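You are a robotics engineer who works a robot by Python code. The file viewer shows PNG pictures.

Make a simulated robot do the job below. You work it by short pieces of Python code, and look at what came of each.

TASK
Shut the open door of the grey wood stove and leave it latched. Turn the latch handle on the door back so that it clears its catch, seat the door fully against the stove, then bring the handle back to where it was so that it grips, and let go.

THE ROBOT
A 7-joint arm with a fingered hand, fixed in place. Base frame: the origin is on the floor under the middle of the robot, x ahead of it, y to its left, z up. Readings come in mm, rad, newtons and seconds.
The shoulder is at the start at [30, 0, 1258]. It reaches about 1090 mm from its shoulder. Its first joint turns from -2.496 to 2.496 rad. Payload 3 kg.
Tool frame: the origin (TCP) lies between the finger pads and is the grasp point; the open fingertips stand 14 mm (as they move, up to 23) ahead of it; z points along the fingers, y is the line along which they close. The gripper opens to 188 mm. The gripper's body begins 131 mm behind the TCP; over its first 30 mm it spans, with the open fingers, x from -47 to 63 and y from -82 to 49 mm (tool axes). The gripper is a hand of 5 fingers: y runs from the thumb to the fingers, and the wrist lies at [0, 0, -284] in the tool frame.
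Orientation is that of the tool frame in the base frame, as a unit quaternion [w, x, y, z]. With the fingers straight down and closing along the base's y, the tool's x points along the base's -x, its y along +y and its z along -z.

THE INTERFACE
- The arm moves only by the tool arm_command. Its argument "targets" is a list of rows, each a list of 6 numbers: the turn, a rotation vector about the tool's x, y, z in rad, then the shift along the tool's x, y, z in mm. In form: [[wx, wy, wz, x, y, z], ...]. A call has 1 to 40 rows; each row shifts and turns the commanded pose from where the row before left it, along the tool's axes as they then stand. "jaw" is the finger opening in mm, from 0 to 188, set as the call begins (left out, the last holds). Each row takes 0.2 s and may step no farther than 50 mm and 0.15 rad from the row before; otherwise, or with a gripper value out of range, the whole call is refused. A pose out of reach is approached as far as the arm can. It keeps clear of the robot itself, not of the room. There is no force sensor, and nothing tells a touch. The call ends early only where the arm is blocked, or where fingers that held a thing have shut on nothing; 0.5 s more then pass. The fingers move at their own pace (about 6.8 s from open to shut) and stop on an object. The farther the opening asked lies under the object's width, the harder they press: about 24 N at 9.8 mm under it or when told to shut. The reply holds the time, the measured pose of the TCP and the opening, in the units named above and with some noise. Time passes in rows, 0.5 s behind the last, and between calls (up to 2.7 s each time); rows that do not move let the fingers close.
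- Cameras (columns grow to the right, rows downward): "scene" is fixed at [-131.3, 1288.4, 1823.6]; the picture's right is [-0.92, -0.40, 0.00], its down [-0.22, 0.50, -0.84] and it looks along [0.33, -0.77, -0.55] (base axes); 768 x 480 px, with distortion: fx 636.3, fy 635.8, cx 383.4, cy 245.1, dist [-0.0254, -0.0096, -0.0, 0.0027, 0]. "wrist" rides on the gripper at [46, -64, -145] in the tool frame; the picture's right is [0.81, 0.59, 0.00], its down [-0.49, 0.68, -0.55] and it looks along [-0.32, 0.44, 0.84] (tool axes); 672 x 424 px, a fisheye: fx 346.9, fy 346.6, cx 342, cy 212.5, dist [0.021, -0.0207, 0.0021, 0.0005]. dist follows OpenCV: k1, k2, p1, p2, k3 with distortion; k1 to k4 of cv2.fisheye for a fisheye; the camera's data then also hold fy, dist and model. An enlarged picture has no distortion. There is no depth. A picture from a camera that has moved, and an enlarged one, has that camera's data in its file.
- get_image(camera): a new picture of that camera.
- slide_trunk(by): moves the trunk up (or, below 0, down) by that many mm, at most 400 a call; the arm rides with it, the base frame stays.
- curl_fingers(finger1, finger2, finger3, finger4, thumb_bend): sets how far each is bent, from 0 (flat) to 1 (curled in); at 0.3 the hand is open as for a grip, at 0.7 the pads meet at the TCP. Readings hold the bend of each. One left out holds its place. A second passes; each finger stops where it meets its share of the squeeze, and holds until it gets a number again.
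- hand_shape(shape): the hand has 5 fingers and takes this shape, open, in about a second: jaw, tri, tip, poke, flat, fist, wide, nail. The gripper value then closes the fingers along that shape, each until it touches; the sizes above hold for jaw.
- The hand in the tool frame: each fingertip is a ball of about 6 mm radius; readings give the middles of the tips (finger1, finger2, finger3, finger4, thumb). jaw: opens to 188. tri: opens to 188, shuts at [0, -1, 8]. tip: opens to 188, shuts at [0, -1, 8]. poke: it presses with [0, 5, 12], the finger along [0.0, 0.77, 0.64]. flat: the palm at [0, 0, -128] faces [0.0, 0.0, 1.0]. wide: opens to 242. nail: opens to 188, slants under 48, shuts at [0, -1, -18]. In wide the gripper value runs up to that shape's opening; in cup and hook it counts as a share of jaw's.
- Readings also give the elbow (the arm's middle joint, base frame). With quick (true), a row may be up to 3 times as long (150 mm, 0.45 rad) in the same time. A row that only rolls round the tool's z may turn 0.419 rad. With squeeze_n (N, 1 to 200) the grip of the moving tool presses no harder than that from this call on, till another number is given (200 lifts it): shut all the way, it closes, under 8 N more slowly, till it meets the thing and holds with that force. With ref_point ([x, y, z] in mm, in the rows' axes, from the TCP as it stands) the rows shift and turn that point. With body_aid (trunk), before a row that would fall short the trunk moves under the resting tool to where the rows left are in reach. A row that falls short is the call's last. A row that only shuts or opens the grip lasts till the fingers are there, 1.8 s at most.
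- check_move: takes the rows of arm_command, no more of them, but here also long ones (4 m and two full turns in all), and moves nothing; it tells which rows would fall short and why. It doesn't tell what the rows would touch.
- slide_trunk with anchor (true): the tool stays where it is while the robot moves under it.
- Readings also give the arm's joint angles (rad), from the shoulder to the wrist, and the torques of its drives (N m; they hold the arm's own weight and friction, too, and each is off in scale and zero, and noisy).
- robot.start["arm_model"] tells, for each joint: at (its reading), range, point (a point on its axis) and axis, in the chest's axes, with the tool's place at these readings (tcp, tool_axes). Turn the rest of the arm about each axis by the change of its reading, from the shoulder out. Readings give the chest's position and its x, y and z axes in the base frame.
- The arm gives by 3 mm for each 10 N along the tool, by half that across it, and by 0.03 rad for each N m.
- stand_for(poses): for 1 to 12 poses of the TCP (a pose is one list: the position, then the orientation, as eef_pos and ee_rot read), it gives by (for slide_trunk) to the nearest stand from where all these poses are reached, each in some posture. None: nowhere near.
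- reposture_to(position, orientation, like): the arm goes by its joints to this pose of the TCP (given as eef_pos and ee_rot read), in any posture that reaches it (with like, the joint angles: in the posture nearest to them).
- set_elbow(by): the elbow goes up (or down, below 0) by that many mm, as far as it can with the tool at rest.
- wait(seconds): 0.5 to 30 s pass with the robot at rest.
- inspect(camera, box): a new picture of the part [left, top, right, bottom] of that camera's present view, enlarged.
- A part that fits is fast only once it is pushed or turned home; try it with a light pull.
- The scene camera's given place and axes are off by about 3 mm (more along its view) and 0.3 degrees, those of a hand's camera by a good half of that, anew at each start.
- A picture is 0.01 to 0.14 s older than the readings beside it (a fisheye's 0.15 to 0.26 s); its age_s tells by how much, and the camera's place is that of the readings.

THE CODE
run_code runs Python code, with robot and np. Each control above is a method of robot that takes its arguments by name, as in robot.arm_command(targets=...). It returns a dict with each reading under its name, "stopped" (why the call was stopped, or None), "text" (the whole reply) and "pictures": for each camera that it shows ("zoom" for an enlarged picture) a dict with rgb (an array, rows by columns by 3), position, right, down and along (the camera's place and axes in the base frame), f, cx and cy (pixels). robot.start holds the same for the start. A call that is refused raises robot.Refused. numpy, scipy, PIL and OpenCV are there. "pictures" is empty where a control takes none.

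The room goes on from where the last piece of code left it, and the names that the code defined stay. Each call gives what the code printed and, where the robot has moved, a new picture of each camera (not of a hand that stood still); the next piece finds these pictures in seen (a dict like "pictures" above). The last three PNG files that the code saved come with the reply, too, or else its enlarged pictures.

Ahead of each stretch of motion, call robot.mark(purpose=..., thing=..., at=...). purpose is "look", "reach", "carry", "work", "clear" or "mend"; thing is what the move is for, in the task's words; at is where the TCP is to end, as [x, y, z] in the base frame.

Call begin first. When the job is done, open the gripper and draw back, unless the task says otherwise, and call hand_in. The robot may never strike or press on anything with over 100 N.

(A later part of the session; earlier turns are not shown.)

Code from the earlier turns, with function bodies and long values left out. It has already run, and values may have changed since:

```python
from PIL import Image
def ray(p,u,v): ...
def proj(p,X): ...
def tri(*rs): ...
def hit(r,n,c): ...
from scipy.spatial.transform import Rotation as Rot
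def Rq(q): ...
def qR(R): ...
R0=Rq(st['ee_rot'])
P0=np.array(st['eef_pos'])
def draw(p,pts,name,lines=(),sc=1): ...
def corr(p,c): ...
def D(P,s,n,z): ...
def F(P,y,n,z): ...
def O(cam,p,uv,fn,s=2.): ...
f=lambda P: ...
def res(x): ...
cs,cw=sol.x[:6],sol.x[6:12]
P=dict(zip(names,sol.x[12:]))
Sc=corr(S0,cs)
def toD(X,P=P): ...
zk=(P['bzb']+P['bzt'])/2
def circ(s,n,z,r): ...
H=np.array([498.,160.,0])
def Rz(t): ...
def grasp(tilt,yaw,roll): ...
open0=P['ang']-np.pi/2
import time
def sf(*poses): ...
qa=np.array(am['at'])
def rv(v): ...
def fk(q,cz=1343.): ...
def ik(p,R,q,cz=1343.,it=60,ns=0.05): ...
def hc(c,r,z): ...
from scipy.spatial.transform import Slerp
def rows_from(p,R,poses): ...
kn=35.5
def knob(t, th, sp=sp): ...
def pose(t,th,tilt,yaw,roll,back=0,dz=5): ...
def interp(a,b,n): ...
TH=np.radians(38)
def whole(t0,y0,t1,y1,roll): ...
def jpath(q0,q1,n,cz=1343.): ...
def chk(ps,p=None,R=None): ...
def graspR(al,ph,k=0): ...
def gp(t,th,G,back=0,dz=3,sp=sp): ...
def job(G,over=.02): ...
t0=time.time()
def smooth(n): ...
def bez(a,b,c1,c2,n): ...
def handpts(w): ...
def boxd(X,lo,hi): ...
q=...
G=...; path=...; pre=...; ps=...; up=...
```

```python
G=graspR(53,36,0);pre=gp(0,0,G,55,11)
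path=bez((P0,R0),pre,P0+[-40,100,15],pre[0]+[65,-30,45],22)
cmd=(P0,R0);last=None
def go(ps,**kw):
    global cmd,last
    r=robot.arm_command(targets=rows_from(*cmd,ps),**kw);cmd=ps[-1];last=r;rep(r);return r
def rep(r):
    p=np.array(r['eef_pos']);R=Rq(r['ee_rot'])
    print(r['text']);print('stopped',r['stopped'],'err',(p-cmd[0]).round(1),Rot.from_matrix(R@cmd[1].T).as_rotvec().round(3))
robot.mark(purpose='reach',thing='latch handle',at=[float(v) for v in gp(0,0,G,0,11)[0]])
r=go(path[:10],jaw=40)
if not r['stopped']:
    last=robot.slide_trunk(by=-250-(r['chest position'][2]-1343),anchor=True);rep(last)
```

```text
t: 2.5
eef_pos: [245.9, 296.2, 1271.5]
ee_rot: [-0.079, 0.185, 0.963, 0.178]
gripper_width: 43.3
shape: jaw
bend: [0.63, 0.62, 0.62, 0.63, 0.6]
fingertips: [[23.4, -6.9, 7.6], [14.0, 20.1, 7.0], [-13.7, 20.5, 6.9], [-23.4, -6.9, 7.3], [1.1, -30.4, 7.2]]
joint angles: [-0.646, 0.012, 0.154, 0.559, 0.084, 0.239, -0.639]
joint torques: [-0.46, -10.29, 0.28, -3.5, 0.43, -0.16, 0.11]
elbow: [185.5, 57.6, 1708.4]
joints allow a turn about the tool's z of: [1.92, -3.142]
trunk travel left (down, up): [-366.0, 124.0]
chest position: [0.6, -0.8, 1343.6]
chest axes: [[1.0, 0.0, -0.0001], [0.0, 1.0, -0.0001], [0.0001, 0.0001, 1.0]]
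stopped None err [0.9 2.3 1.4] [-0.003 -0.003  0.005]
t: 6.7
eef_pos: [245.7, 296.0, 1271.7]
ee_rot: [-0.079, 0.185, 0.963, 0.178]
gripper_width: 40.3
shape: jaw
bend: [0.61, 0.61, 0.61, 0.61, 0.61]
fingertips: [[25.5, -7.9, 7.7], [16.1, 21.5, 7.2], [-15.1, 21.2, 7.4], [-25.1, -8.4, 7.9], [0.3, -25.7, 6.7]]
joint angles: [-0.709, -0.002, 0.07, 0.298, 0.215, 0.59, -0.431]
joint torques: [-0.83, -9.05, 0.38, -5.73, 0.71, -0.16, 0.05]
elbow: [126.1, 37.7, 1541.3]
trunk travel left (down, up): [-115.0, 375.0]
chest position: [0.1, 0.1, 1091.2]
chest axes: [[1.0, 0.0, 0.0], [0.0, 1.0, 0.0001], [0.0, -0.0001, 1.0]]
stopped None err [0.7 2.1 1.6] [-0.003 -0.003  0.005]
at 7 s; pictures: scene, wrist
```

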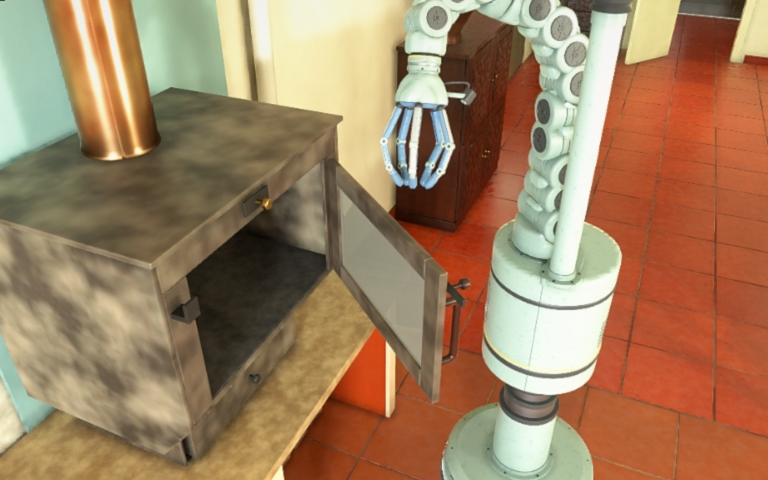

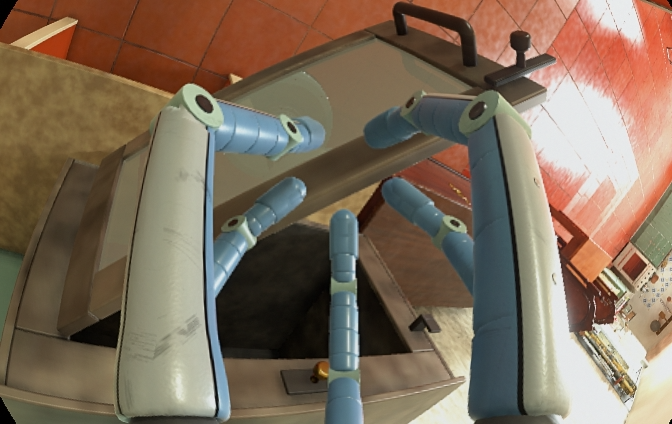

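```python
def Dt(s,n,z,t=0): return H+Rz(-t)@(D(P,s,n,z)-H)
def Lt(s,n,z,t=0,th=0,sp=sp):
    a,b=s-sp,z-zk;return Dt(sp+a*np.cos(th)-b*np.sin(th),n,zk+a*np.sin(th)+b*np.cos(th),t)
def model(t=0,th=0,sp=sp):
    L=[]
    for n in (0,-P['th']): L.append(np.array([Dt(s,n,z,t) for s,z in [(0,P['zb']),(0,P['zt']),(P['L']/2,P['zt']),(P['L'],P['zt']),(P['L'],P['zb'])]]))
    for n in (P['bn0'],P['bn1']): L.append(np.array([Lt(s,n,z,t,th,sp) for s,z in [(P['b0'],P['bzb']),(P['b0'],P['bzt']),(P['b1'],P['bzt']),(P['b1'],P['bzb']),(P['b0'],P['bzb'])]]))
    for n,r in [(9.6,4.5),(31,10.5),(40,10.5)]: L.append(np.array([Lt(P['ks']+r*np.cos(a),n,zk+r*np.sin(a),t,th,sp) for a in np.linspace(0,2*np.pi,30)]))
    for y in (P['cy0'],P['cy1']): L.append(np.array([F(P,y,n,z) for n,z in [(0,P['czb']),(P['cn'],P['czb']),(P['cn'],P['czt']),(P['cn2'],P['czt']),(P['cn2'],P['czm']),(0,P['czm'])]]))
    return L
def zoom(cam,box): return robot.inspect(camera=cam,box=box)['pictures']['zoom']
def vis(p,L): return [l for l in L if ((l-p['position'])@p['along']).min()>10]
y1=zoom('wrist',[470,20,570,120]);y2=zoom('wrist',[30,270,130,370]);y3=zoom('scene',[370,95,470,195])
draw(corr(y1,cw),[],'a.png',vis(y1,model()));draw(corr(y2,cw),[],'b.png',vis(y2,model()))
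def tipsW(r): return np.array(r['fingertips'])@Rq(r['ee_rot']).T+r['eef_pos']
draw(corr(y3,cs),tipsW(last),'c.png')
```

```text
at 7 s; pictures: a.png, b.png, c.png
```

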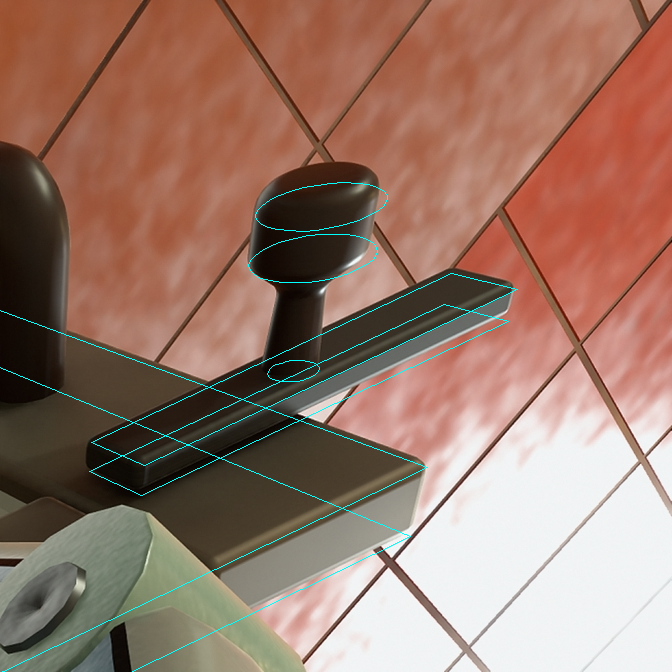

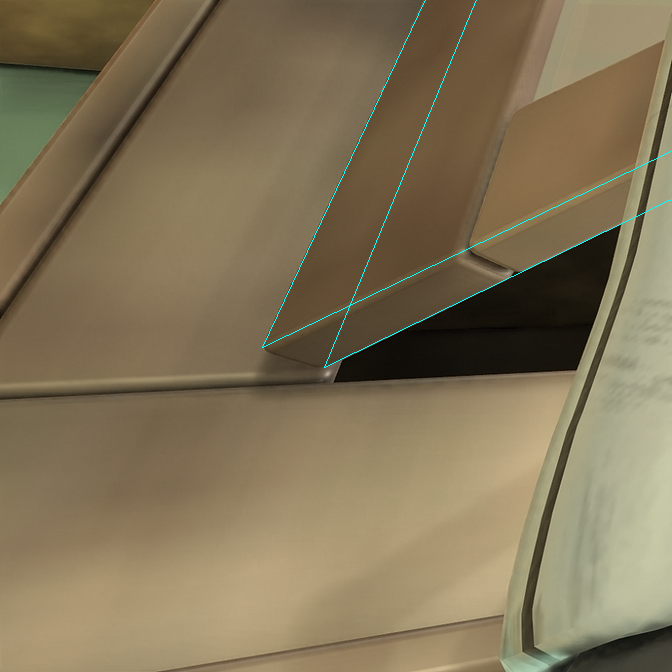

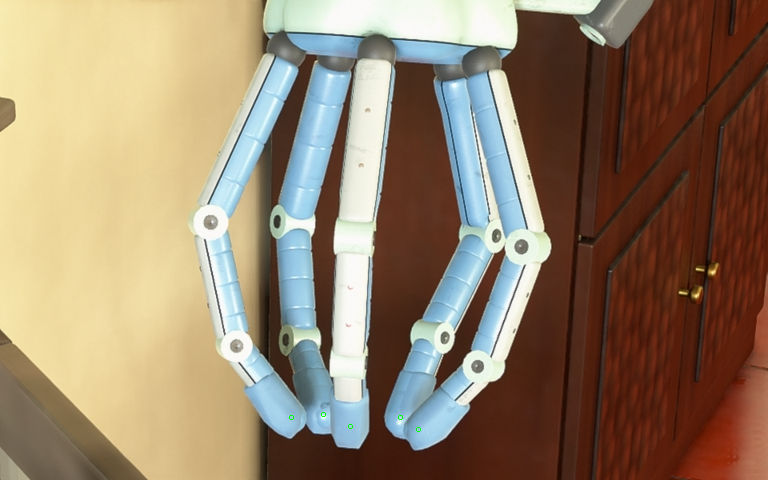

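```python
def meas(n=6):
    rs=[robot.get_image(camera='wrist') for i in range(n)]
    if 'eef_pos' not in rs[0]: rs=[last]
    return np.mean([r['eef_pos'] for r in rs],0),Rot.from_matrix([Rq(r['ee_rot']) for r in rs]).mean().as_matrix()
cmd=meas();print(cmd[0])
DZ=7
pre=gp(0,0,G,32,DZ)
path=bez(cmd,pre,cmd[0]+[-50,38,-5],pre[0]-G[:,2]*35+[15,-8,0],13)
for p,R in path:
    Xd=np.array([toD(x) for x in handpts(40)@R.T+p]);print(toD(p),round(boxd(Xd,[0,-15,900],[488,0,1209])-8),round(np.linalg.norm(Xd-[P['ks'],kn,zk],axis=1).min()-19))
c=chk(path+job(G)[1:],*cmd);print(c)
if c.startswith('every'): r=go(path)
```

```text
[ 245.7  296.  1271.7]
[ 283.6   52.8 1270.7] 50 180
[ 296.2   53.8 1268.8] 49 168
[ 311.9   55.4 1265.5] 47 153
[ 330.4   57.5 1260.6] 44 135
[ 350.8   59.9 1254.3] 41 115
[ 372.    62.3 1246.8] 38 94
[ 393.    64.3 1238.6] 35 75
[ 412.6   65.5 1230.1] 33 57
[ 429.9   65.8 1222. ] 32 42
[ 444.3   65.1 1214.7] 31 31
[ 455.4   63.4 1208.6] 30 24
[ 463.3   61.2 1203.9] 28 20
[ 468.3   59.  1200.6] 26 17
every row is in reach
t: 9.8
eef_pos: [94.1, 416.2, 1200.1]
ee_rot: [-0.175, 0.403, 0.813, 0.383]
gripper_width: 40.3
shape: jaw
bend: [0.61, 0.61, 0.61, 0.61, 0.61]
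fingertips: [[25.5, -7.9, 7.7], [16.0, 21.6, 7.6], [-15.1, 21.2, 7.4], [-25.1, -8.4, 7.9], [0.3, -25.7, 6.7]]
joint angles: [-1.227, -0.159, -0.023, 0.607, 0.709, 0.145, 0.04]
joint torques: [-1.68, -3.95, 0.96, -5.57, 0.47, -0.56, 0.16]
elbow: [21.3, -2.8, 1489.1]
joints allow a turn about the tool's z of: [0.873, -4.538]
trunk travel left (down, up): [-115.0, 375.0]
chest position: [0.0, 0.0, 1091.3]
chest axes: [[1.0, 0.0, 0.0001], [0.0, 1.0, 0.0001], [-0.0001, -0.0001, 1.0]]
stopped None err [ 1.   0.7 -0.5] [ 0.001  0.007 -0.001]
at 10 s; pictures: scene, wrist
```

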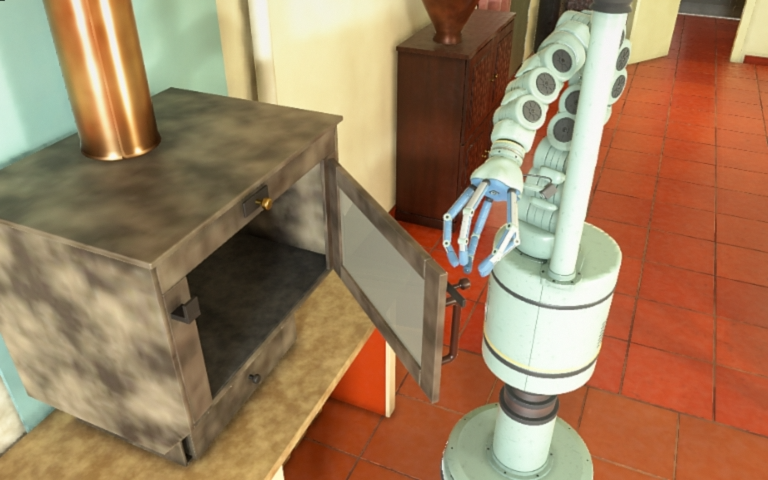

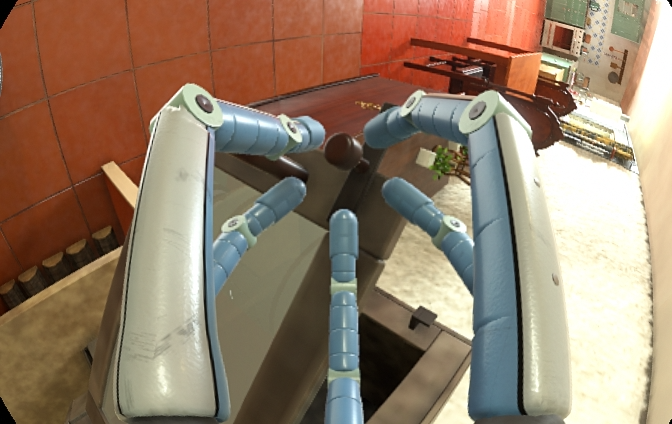

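```python
y4=zoom('wrist',[285,100,415,230]);y5=zoom('scene',[415,235,515,325])
im=y4['rgb'].astype(float)/255;y4b=dict(y4);y4b['rgb']=(im**.6*255).astype(np.uint8)
draw(corr(y4b,cw),tipsW(last),'a.png',vis(y4,model())[2:]);draw(corr(y5,cs),tipsW(last),'b.png',model()[2:]);draw(y4b,[],'c.png')
```

```text
at 10 s; pictures: a.png, b.png, c.png
```

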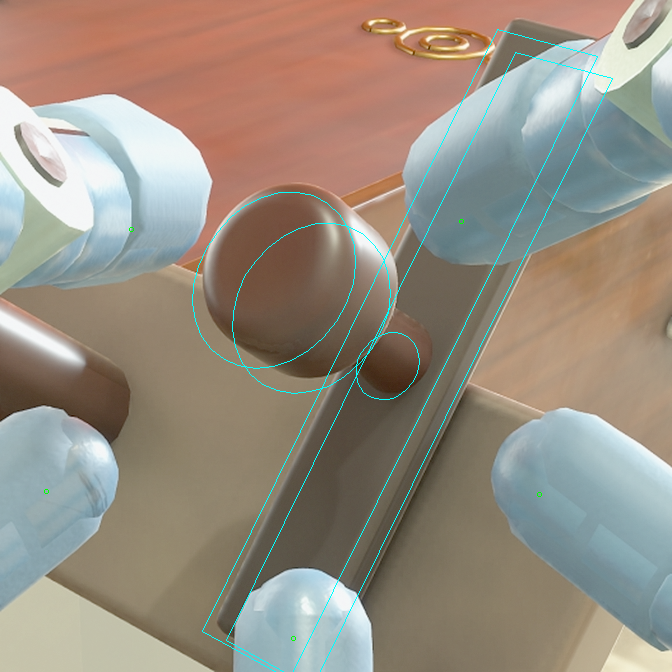

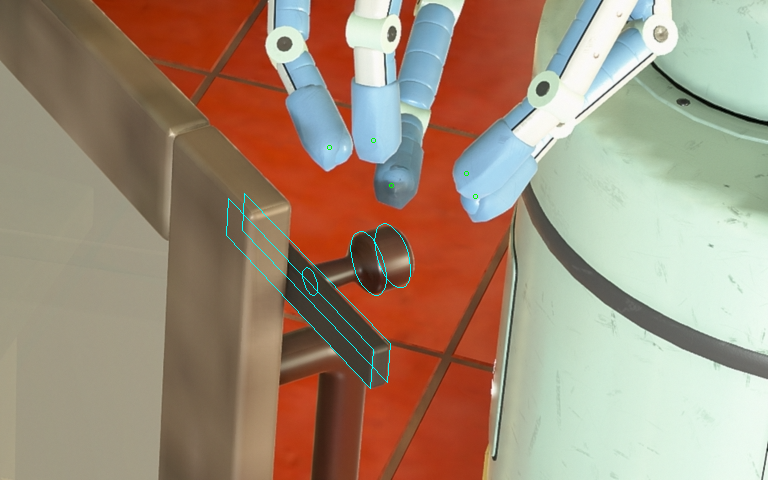

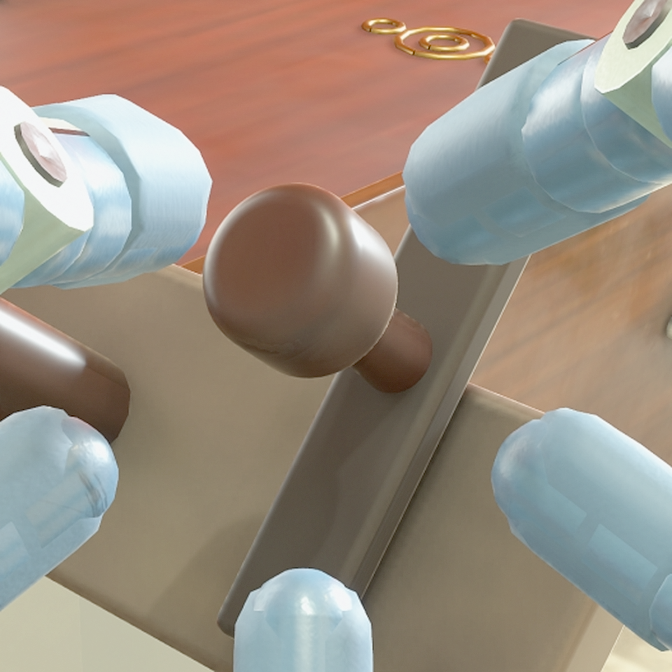

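```python
Kn,e=tri(ray(corr(y4,cw),301,280),ray(corr(y4,cw),301,280),ray(corr(y1,cw),313,224),ray(corr(y5,cs),383,259));print(Kn,e,toD(Kn))
dK=Kn-D(P,P['ks'],kn,zk);print(dK)
P['hx']+=dK[0];P['hy']+=dK[1];zk+=dK[2]
for k in ('bzt','bzb','zt','zb'): P[k]+=dK[2]
H=H+[dK[0]/2,dK[1]/2,0]
cmd=meas()
g=gp(0,0,G,0,DZ)
r=go([gp(0,0,G,b,DZ) for b in (26,17,9,3,0)],jaw=34)
if not r['stopped']: r=go([g,g],jaw=0,squeeze_n=22)
y4=zoom('wrist',[280,100,420,240]);y5=zoom('scene',[415,235,515,325])
def br(p): q=dict(p);q['rgb']=((p['rgb']/255.)**.65*255).astype(np.uint8);return q
draw(corr(br(y4),cw),tipsW(last),'a.png',vis(y4,model())[2:]);draw(corr(y5,cs),tipsW(last),'b.png',model()[2:])
```

```text
[  92.9  445.5 1175.5] [0.9, 0.9, 1.8, 0.6] [ 487.8   36.1 1175.5]
[-1.24441256  0.24374951  0.10267525]
t: 11.1
eef_pos: [90.2, 439.8, 1179.4]
ee_rot: [-0.172, 0.401, 0.813, 0.385]
gripper_width: 33.8
shape: jaw
bend: [0.63, 0.63, 0.63, 0.63, 0.63]
fingertips: [[21.6, -6.8, 7.5], [12.9, 17.6, 6.9], [-13.2, 17.9, 7.1], [-22.2, -6.9, 8.2], [0.3, -23.1, 8.3]]
joint angles: [-1.286, -0.129, 0.003, 0.614, 0.707, 0.094, 0.03]
joint torques: [-1.65, -5.02, 1.38, -5.93, 0.37, -0.22, 0.07]
elbow: [37.3, 24.9, 1485.9]
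joints allow a turn about the tool's z of: [0.698, -4.712]
trunk travel left (down, up): [-115.0, 375.0]
chest position: [0.0, 0.0, 1091.3]
chest axes: [[1.0, 0.0, 0.0001], [0.0, 1.0, 0.0001], [-0.0001, -0.0001, 1.0]]
stopped None err [-2.5 -0.4 -0.6] [ 0.002 -0.001 -0.001]
t: 12.7
eef_pos: [89.7, 440.2, 1178.9]
ee_rot: [-0.171, 0.401, 0.813, 0.385]
gripper_width: 15.8
shape: jaw
bend: [0.68, 0.67, 0.66, 0.67, 0.67]
fingertips: [[11.0, -4.6, 7.4], [8.2, 10.9, 7.9], [-8.6, 13.1, 7.7], [-13.3, -3.9, 7.6], [0.1, -11.9, 7.5]]
joint angles: [-1.288, -0.129, 0.003, 0.614, 0.707, 0.093, 0.03]
joint torques: [-0.2, -7.89, 1.18, -8.6, 0.31, -1.34, 0.13]
elbow: [37.3, 24.9, 1485.9]
joints allow a turn about the tool's z of: [0.698, -4.712]
trunk travel left (down, up): [-115.0, 375.0]
chest position: [0.1, 0.2, 1091.2]
chest axes: [[1.0, 0.0, 0.0], [0.0, 1.0, -0.0001], [0.0, 0.0001, 1.0]]
stopped None err [-3.   0.  -1.1] [ 0.002 -0.002 -0.002]
at 13 s; pictures: scene, wrist, a.png, b.png
```

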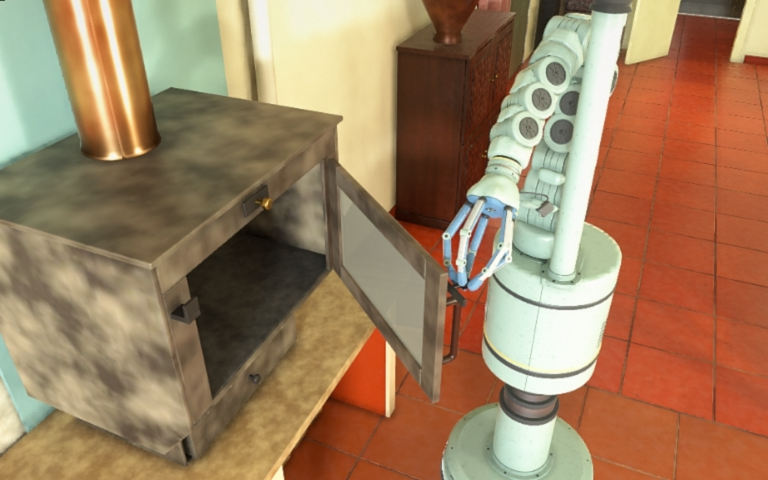

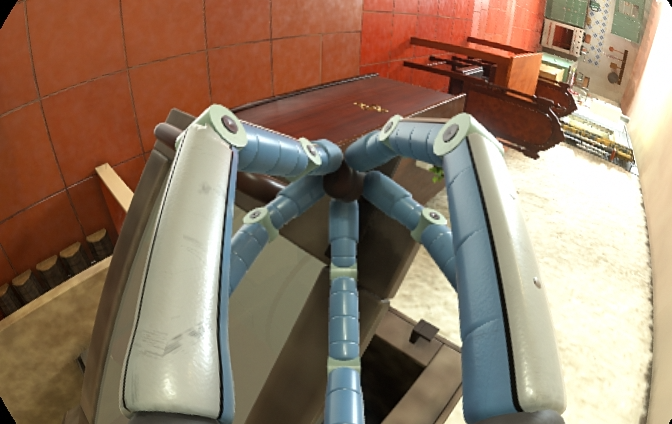

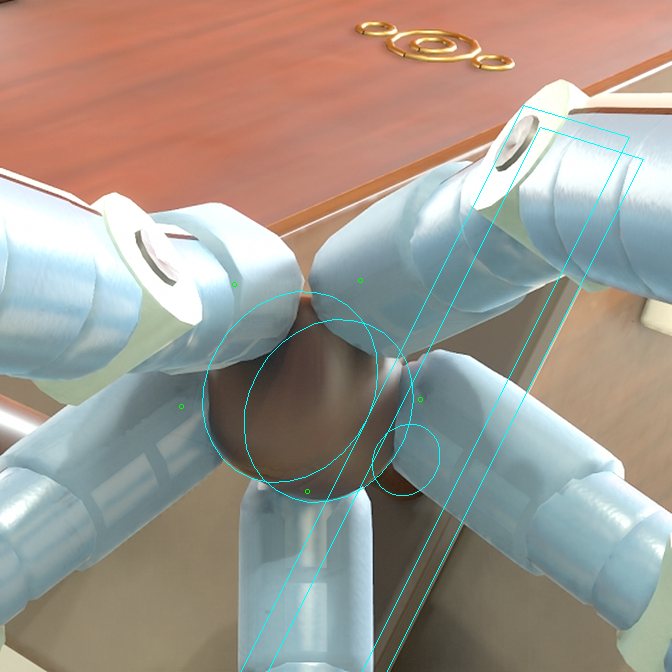

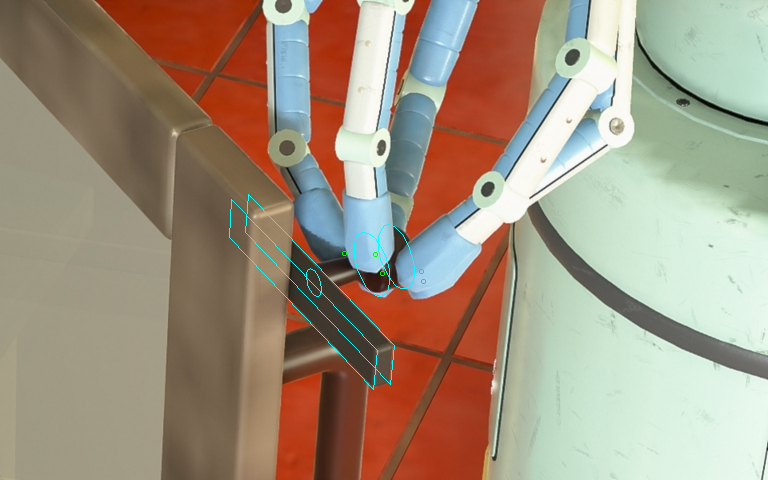

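```python
def force(r,tau0):
    q=np.array(r['joint angles']);J=fk(q,r['chest position'][2])[2][:3]/1000
    f=np.linalg.lstsq(J.T,np.array(r['joint torques'])-tau0,rcond=None);return f[0].round(1),f[1]
print('force by hand',force(last,np.array([-1.65,-5.02,1.38,-5.93,.37,-.22,.07])))
sp=455.
for tl in (0,6,10,14,18,22):
    ps=[gp(np.radians(tl)*k,TH*k,G,0,DZ,sp) for k in np.linspace(0,1,11)[1:]]
    ps+=[gp(t,TH,G,0,DZ,sp) for t in np.linspace(np.radians(tl),open0+.015,11)[1:]]+[gp(open0+.015,TH*k,G,0,DZ,sp) for k in (.66,.33,0)]
    print(tl,chk(ps,*cmd))
```

```text
force by hand (array([ 1.1, -1.8,  2.1]), array([0.94522066]))
0 row 3, 4, 5, 6, 7, 8, 9, 10, 11, 12, 13, 14, 15, 17, 18, 19, 20, 21, 22 (row 3: joint 4 at its end (1 is at the shoulder); short by 2.0 mm and 0.052 rad; another posture of the arm reaches the last pose; with body_aid the robot lo
6 row 4, 5, 6, 7, 8, 9, 10, 11, 12, 13 (row 4: joint 4 at its end (1 is at the shoulder); short by 6.0 mm and 0.087 rad; another posture of the arm reaches the last pose; with body_aid the robot looks for a place from which the rows
10 row 5, 6, 7, 8, 9, 10, 11, 12 (row 5: joint 4 at its end (1 is at the shoulder); short by 8.0 mm and 0.07 rad; another posture of the arm reaches the last pose; with body_aid the robot looks for a place from which the rows are in 
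14 row 5, 6, 7, 8, 9, 10, 11, 12, 23 (row 5: joint 4 at its end (1 is at the shoulder); short by 9.0 mm and 0.052 rad; another posture of the arm reaches the last pose; with body_aid the robot looks for a place from which the rows ar
18 row 8, 9, 10 (row 8: joint 4 at its end (1 is at the shoulder); short by 7.0 mm and 0.052 rad; another posture of the arm reaches the last pose; with body_aid the robot looks for a place from which the rows are in reach)
22 every row is in reach
at 13 s; pictures: scene, wrist
```

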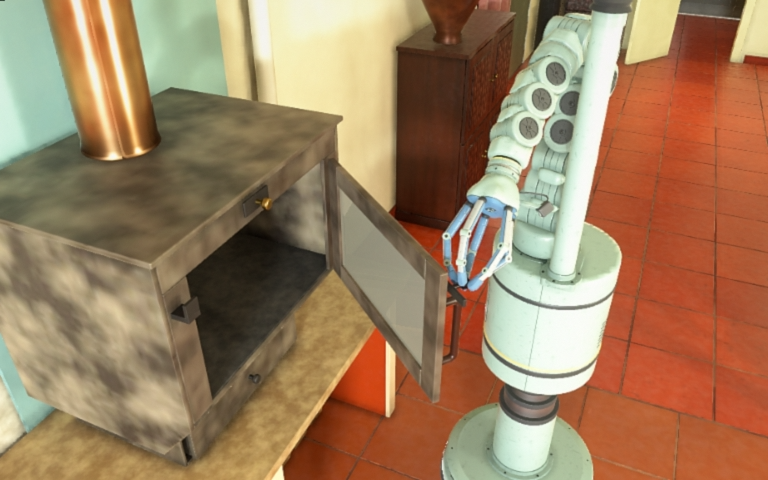

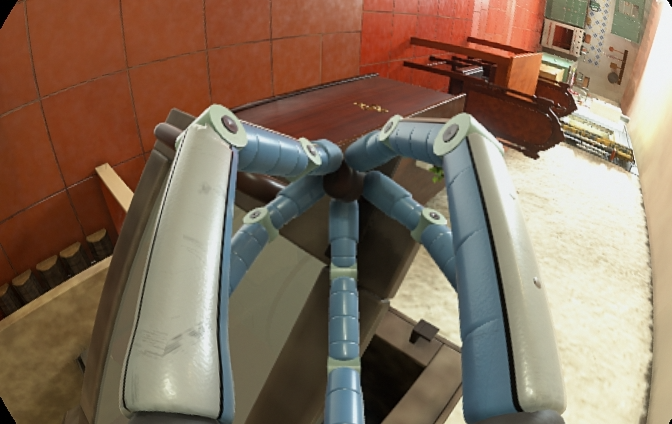

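```python
TL=np.radians(26)
robot.mark(purpose='work',thing='latch handle',at=[float(v) for v in gp(TL,TH,G,0,DZ,sp)[0]])
k1=.4
r=go([gp(TL*k*k1,TH*k*k1,G,0,DZ,sp) for k in smooth(10)])
def look(t,th,w=100):
    global ys,yw
    u,v=proj(Sc,knob(t,th,sp))[0]
    ys=zoom('scene',[int(u-w*.6),int(v-w*.4),int(u+w*.4),int(v+w*.4)]);yw=zoom('wrist',[250,80,470,300])
    draw(corr(br(yw),cw),[],'a.png',vis(yw,model(t,th,sp))[2:]);draw(corr(br(ys),cs),[],'b.png',model(t,th,sp));draw(br(ys),[],'c.png')
look(TL*k1,TH*k1)
```

```text
t: 15.2
eef_pos: [151.0, 508.1, 1186.9]
ee_rot: [-0.249, 0.489, 0.715, 0.434]
gripper_width: 15.9
shape: jaw
bend: [0.68, 0.67, 0.66, 0.67, 0.67]
fingertips: [[10.0, -3.2, 6.9], [8.2, 10.9, 7.9], [-9.1, 12.0, 7.7], [-13.3, -3.9, 7.6], [0.3, -12.0, 5.8]]
joint angles: [-1.154, -0.059, 0.265, 0.611, 0.621, -0.044, -0.059]
joint torques: [1.82, -17.1, -0.72, -13.08, -0.19, -3.14, 0.08]
elbow: [139.4, 62.2, 1456.7]
joints allow a turn about the tool's z of: [4.014, -3.84]
trunk travel left (down, up): [-115.0, 375.0]
chest position: [-0.2, 0.5, 1091.3]
chest axes: [[1.0, 0.0, 0.0003], [0.0, 1.0, -0.0004], [-0.0003, 0.0004, 1.0]]
stopped None err [-0.3  1.2 -0.4] [ 0.001  0.    -0.001]
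at 15 s; pictures: scene, wrist, a.png, b.png, c.png
```

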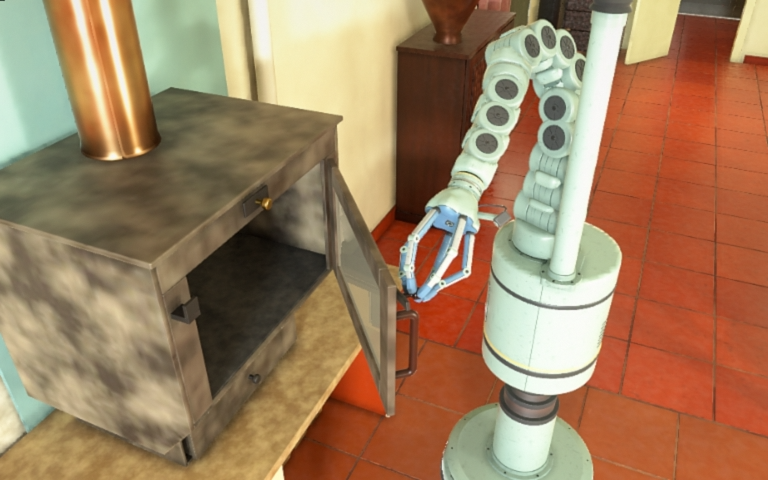

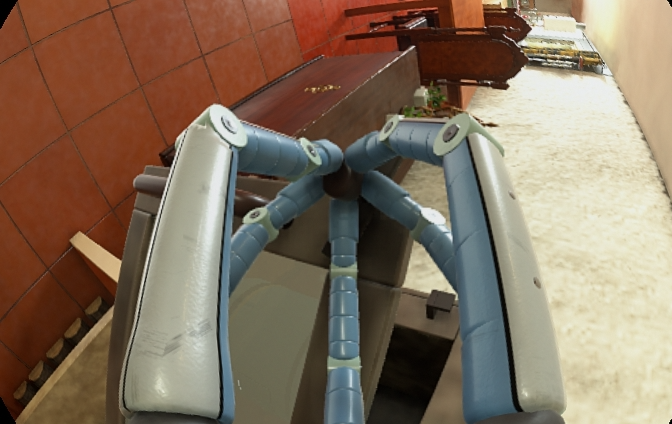

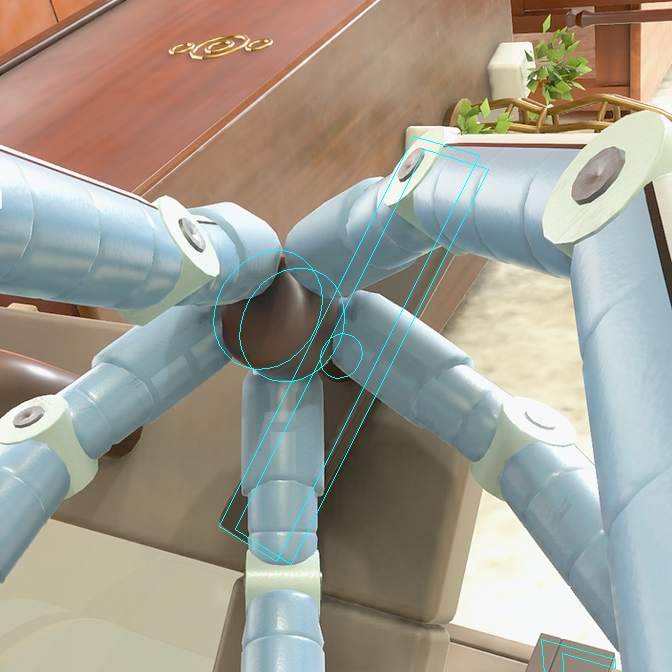

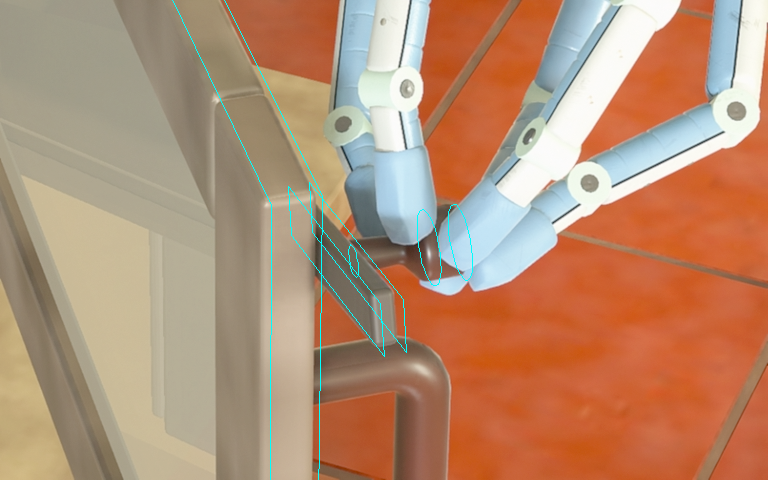

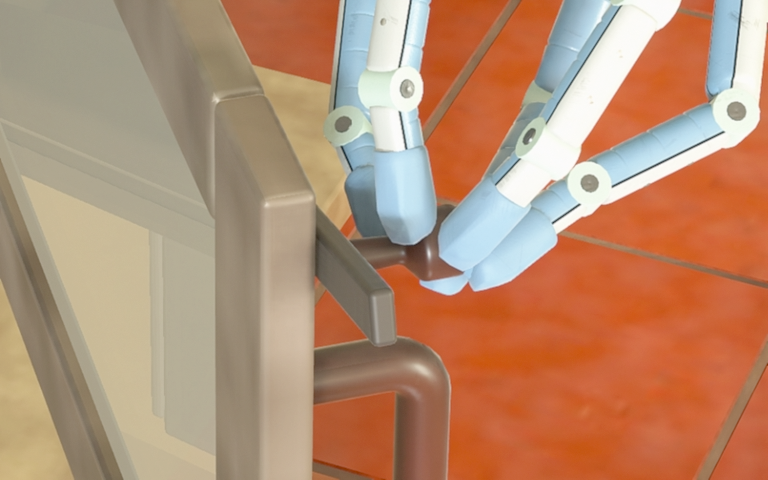

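```python
ps=[gp(TL*k,TH*k,G,0,DZ,sp) for k in k1+(1-k1)*smooth(13)]
c=chk(ps,*cmd);print(c)
if c.startswith('every'):
    r=go(ps);look(TL,TH)
    yh=zoom('scene',[300,140,360,190]);draw(corr(br(yh),cs),[],'c.png',model(TL,TH,sp))
```

```text
every row is in reach
t: 18.4
eef_pos: [260.2, 580.6, 1196.2]
ee_rot: [-0.34, 0.574, 0.532, 0.522]
gripper_width: 15.9
shape: jaw
bend: [0.68, 0.67, 0.66, 0.67, 0.67]
fingertips: [[9.2, -3.3, 6.9], [8.2, 10.9, 7.9], [-9.1, 12.7, 6.8], [-13.3, -3.9, 7.6], [0.4, -11.4, 6.0]]
joint angles: [-1.105, 0.051, 0.618, 0.604, -0.002, -0.206, 0.124]
joint torques: [-0.08, -37.97, -0.11, -9.4, -2.31, -2.95, 0.03]
elbow: [241.6, 98.4, 1338.9]
joints allow a turn about the tool's z of: [2.793, -1.92]
trunk travel left (down, up): [-115.0, 375.0]
chest position: [1.0, 0.5, 1092.1]
chest axes: [[1.0, 0.0, -0.0002], [0.0, 1.0, -0.0005], [0.0002, 0.0005, 1.0]]
stopped None err [ 0.2 -0.6 -0.3] [-0.004  0.002  0.001]
at 18 s; pictures: scene, wrist, a.png, b.png, c.png
```

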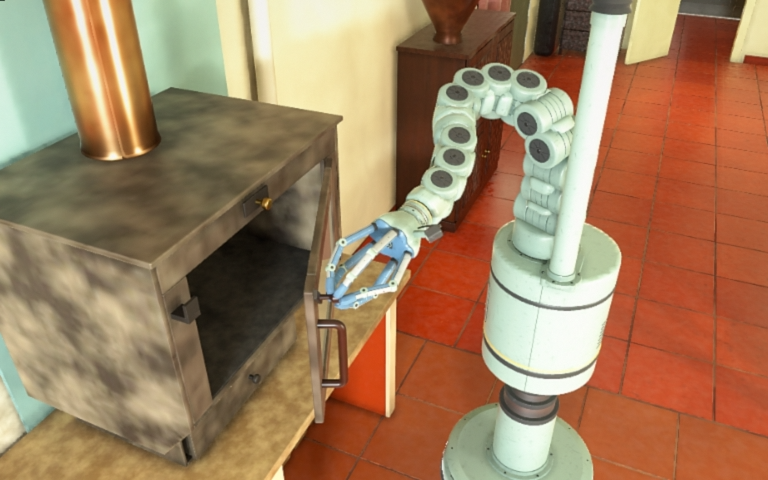

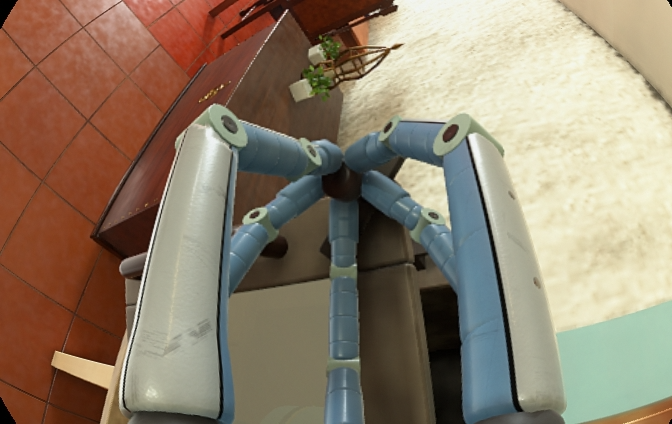

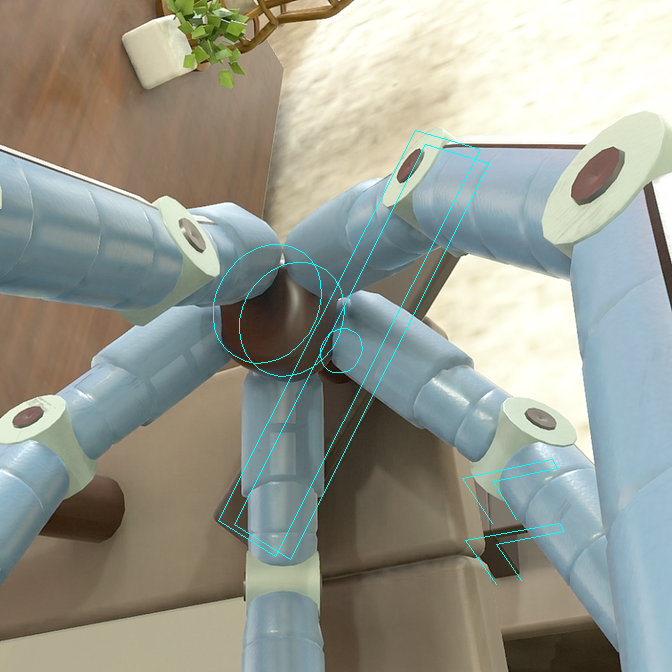

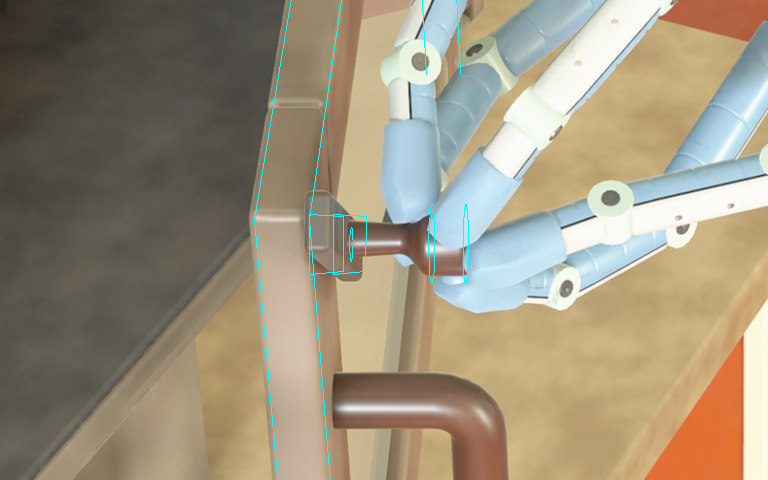

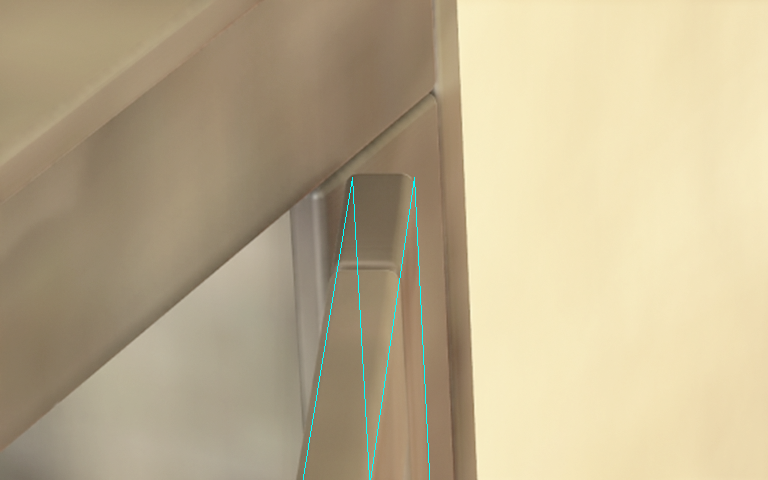

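```python
t1=open0-np.radians(.3)
ks=np.linspace(0,1,17)[1:];ks=.25*ks+.75*(3*ks**2-2*ks**3)
ps=[gp(TL+(t1-TL)*k,TH,G,0,DZ,sp) for k in ks]
c=chk(ps+[gp(open0+.012,TH*k,G,0,DZ,sp) for k in (1,.75,.5,.25,0)],*cmd);print(c)
print('closed door outer corner',Dt(P['L'],0,P['zt'],open0),'bar outer',Dt(520,P['bn1'],zk,open0),'catch inner',F(P,680,P['cn2'],zk))
if c.startswith('every'):
    robot.mark(purpose='work',thing='stove door',at=[float(v) for v in gp(open0,TH,G,0,DZ,sp)[0]])
    r=go(ps);look(t1,TH)
```

```text
every row is in reach
closed door outer corner [ 491.01010205  654.15840686 1208.98262794] bar outer [ 481.43487681  686.72290199 1175.5       ] catch inner [ 479.43516002  680.13168613 1175.5       ]
t: 22.0
eef_pos: [449.4, 640.3, 1199.3]
ee_rot: [-0.228, 0.671, 0.4, 0.581]
gripper_width: 17.0
shape: jaw
bend: [0.69, 0.67, 0.66, 0.67, 0.67]
fingertips: [[9.8, -3.4, 5.6], [7.8, 11.6, 5.6], [-9.1, 12.7, 6.8], [-14.1, -4.1, 8.5], [0.4, -11.4, 6.0]]
joint angles: [-1.419, 0.152, 0.436, 0.408, 0.309, -0.197, 0.403]
joint torques: [-0.64, -52.92, -12.68, -27.17, -2.39, -6.59, -0.06]
elbow: [226.9, 215.4, 1361.7]
joints allow a turn about the tool's z of: [0.0, -2.443]
trunk travel left (down, up): [-115.0, 375.0]
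chest position: [1.3, 0.8, 1092.4]
chest axes: [[1.0, 0.0, -0.0006], [0.0, 1.0, -0.0008], [0.0006, 0.0008, 1.0]]
stopped None err [ 0.6 -0.7  2.8] [ 0.004  0.006 -0.001]
at 22 s; pictures: scene, wrist, a.png, b.png, c.png
```

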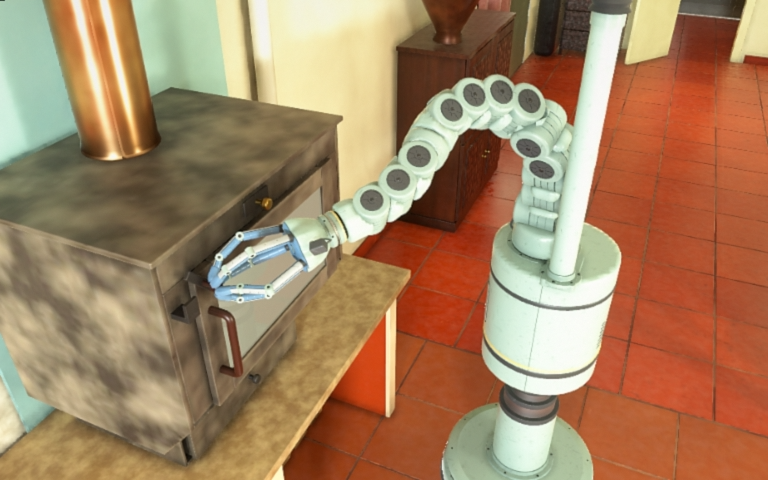

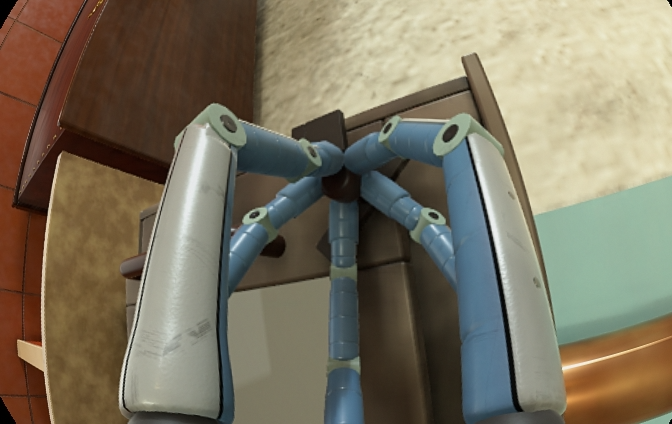

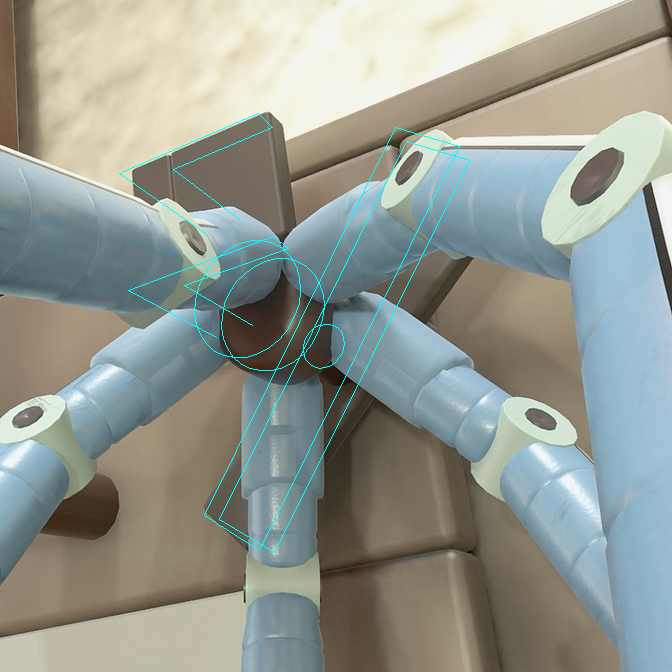

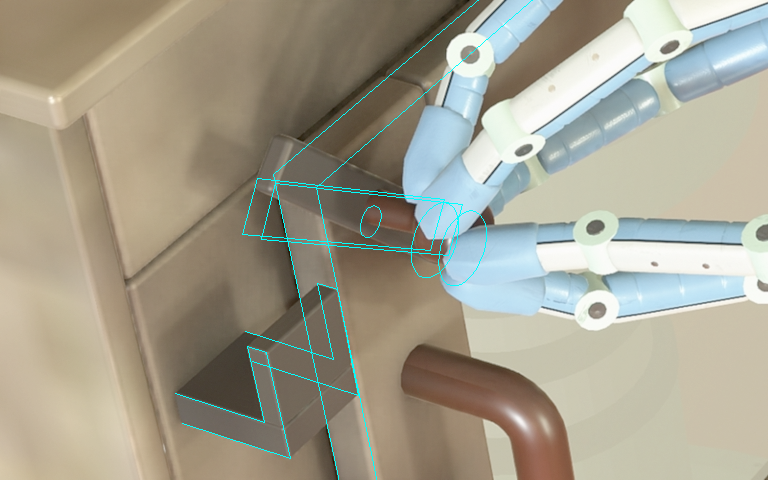

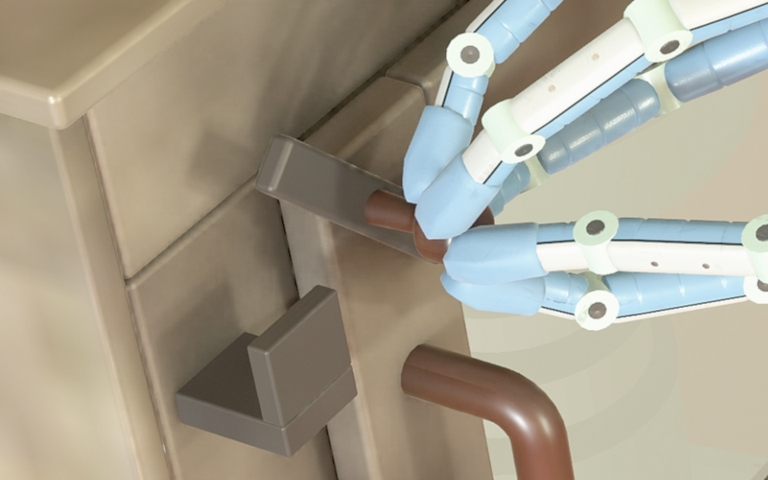

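```python
BX=[165,275,255,345]
A0=zoom('scene',BX);B0=zoom('scene',[190,360,260,420]);tauA=np.array(last['joint torques']);rA=last
t2=open0+np.radians(.35)
r=go([gp(t1+(t2-t1)*k,TH,G,0,DZ,sp) for k in (.3,.6,.85,1)])
A1=zoom('scene',BX);B1=zoom('scene',[190,360,260,420])
print('force change',force(last,tauA),'moved',np.array(last['eef_pos'])-rA['eef_pos'])
draw(corr(br(A1),cs),[],'a.png',model(open0,np.radians(50),457.5))
Image.fromarray(np.vstack([br(A0)['rgb'],br(A1)['rgb']])).save('b.png');Image.fromarray(np.vstack([br(B0)['rgb'],br(B1)['rgb']])).save('c.png')
```

```text
t: 22.9
eef_pos: [451.1, 639.7, 1199.2]
ee_rot: [-0.225, 0.672, 0.398, 0.582]
gripper_width: 17.2
shape: jaw
bend: [0.69, 0.67, 0.66, 0.67, 0.66]
fingertips: [[9.8, -3.4, 5.6], [7.8, 11.6, 5.6], [-9.1, 12.7, 6.8], [-13.1, -3.9, 7.9], [0.4, -11.4, 6.0]]
joint angles: [-1.422, 0.155, 0.433, 0.405, 0.319, -0.197, 0.405]
joint torques: [0.78, -48.86, -11.96, -32.63, -2.27, -8.02, -0.07]
elbow: [225.0, 214.7, 1359.6]
joints allow a turn about the tool's z of: [0.0, -2.618]
trunk travel left (down, up): [-115.0, 375.0]
chest position: [0.7, 0.3, 1092.4]
chest axes: [[1.0, 0.0, 0.0], [0.0, 1.0, -0.0003], [0.0, 0.0003, 1.0]]
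stopped None err [-3.1 -1.9  2.7] [0.003 0.004 0.003]
force change (array([ 6.3,  6.5, -1.5]), array([0.06705886])) moved [ 1.7 -0.6 -0.1]
at 23 s; pictures: scene, wrist, a.png, b.png, c.png
```

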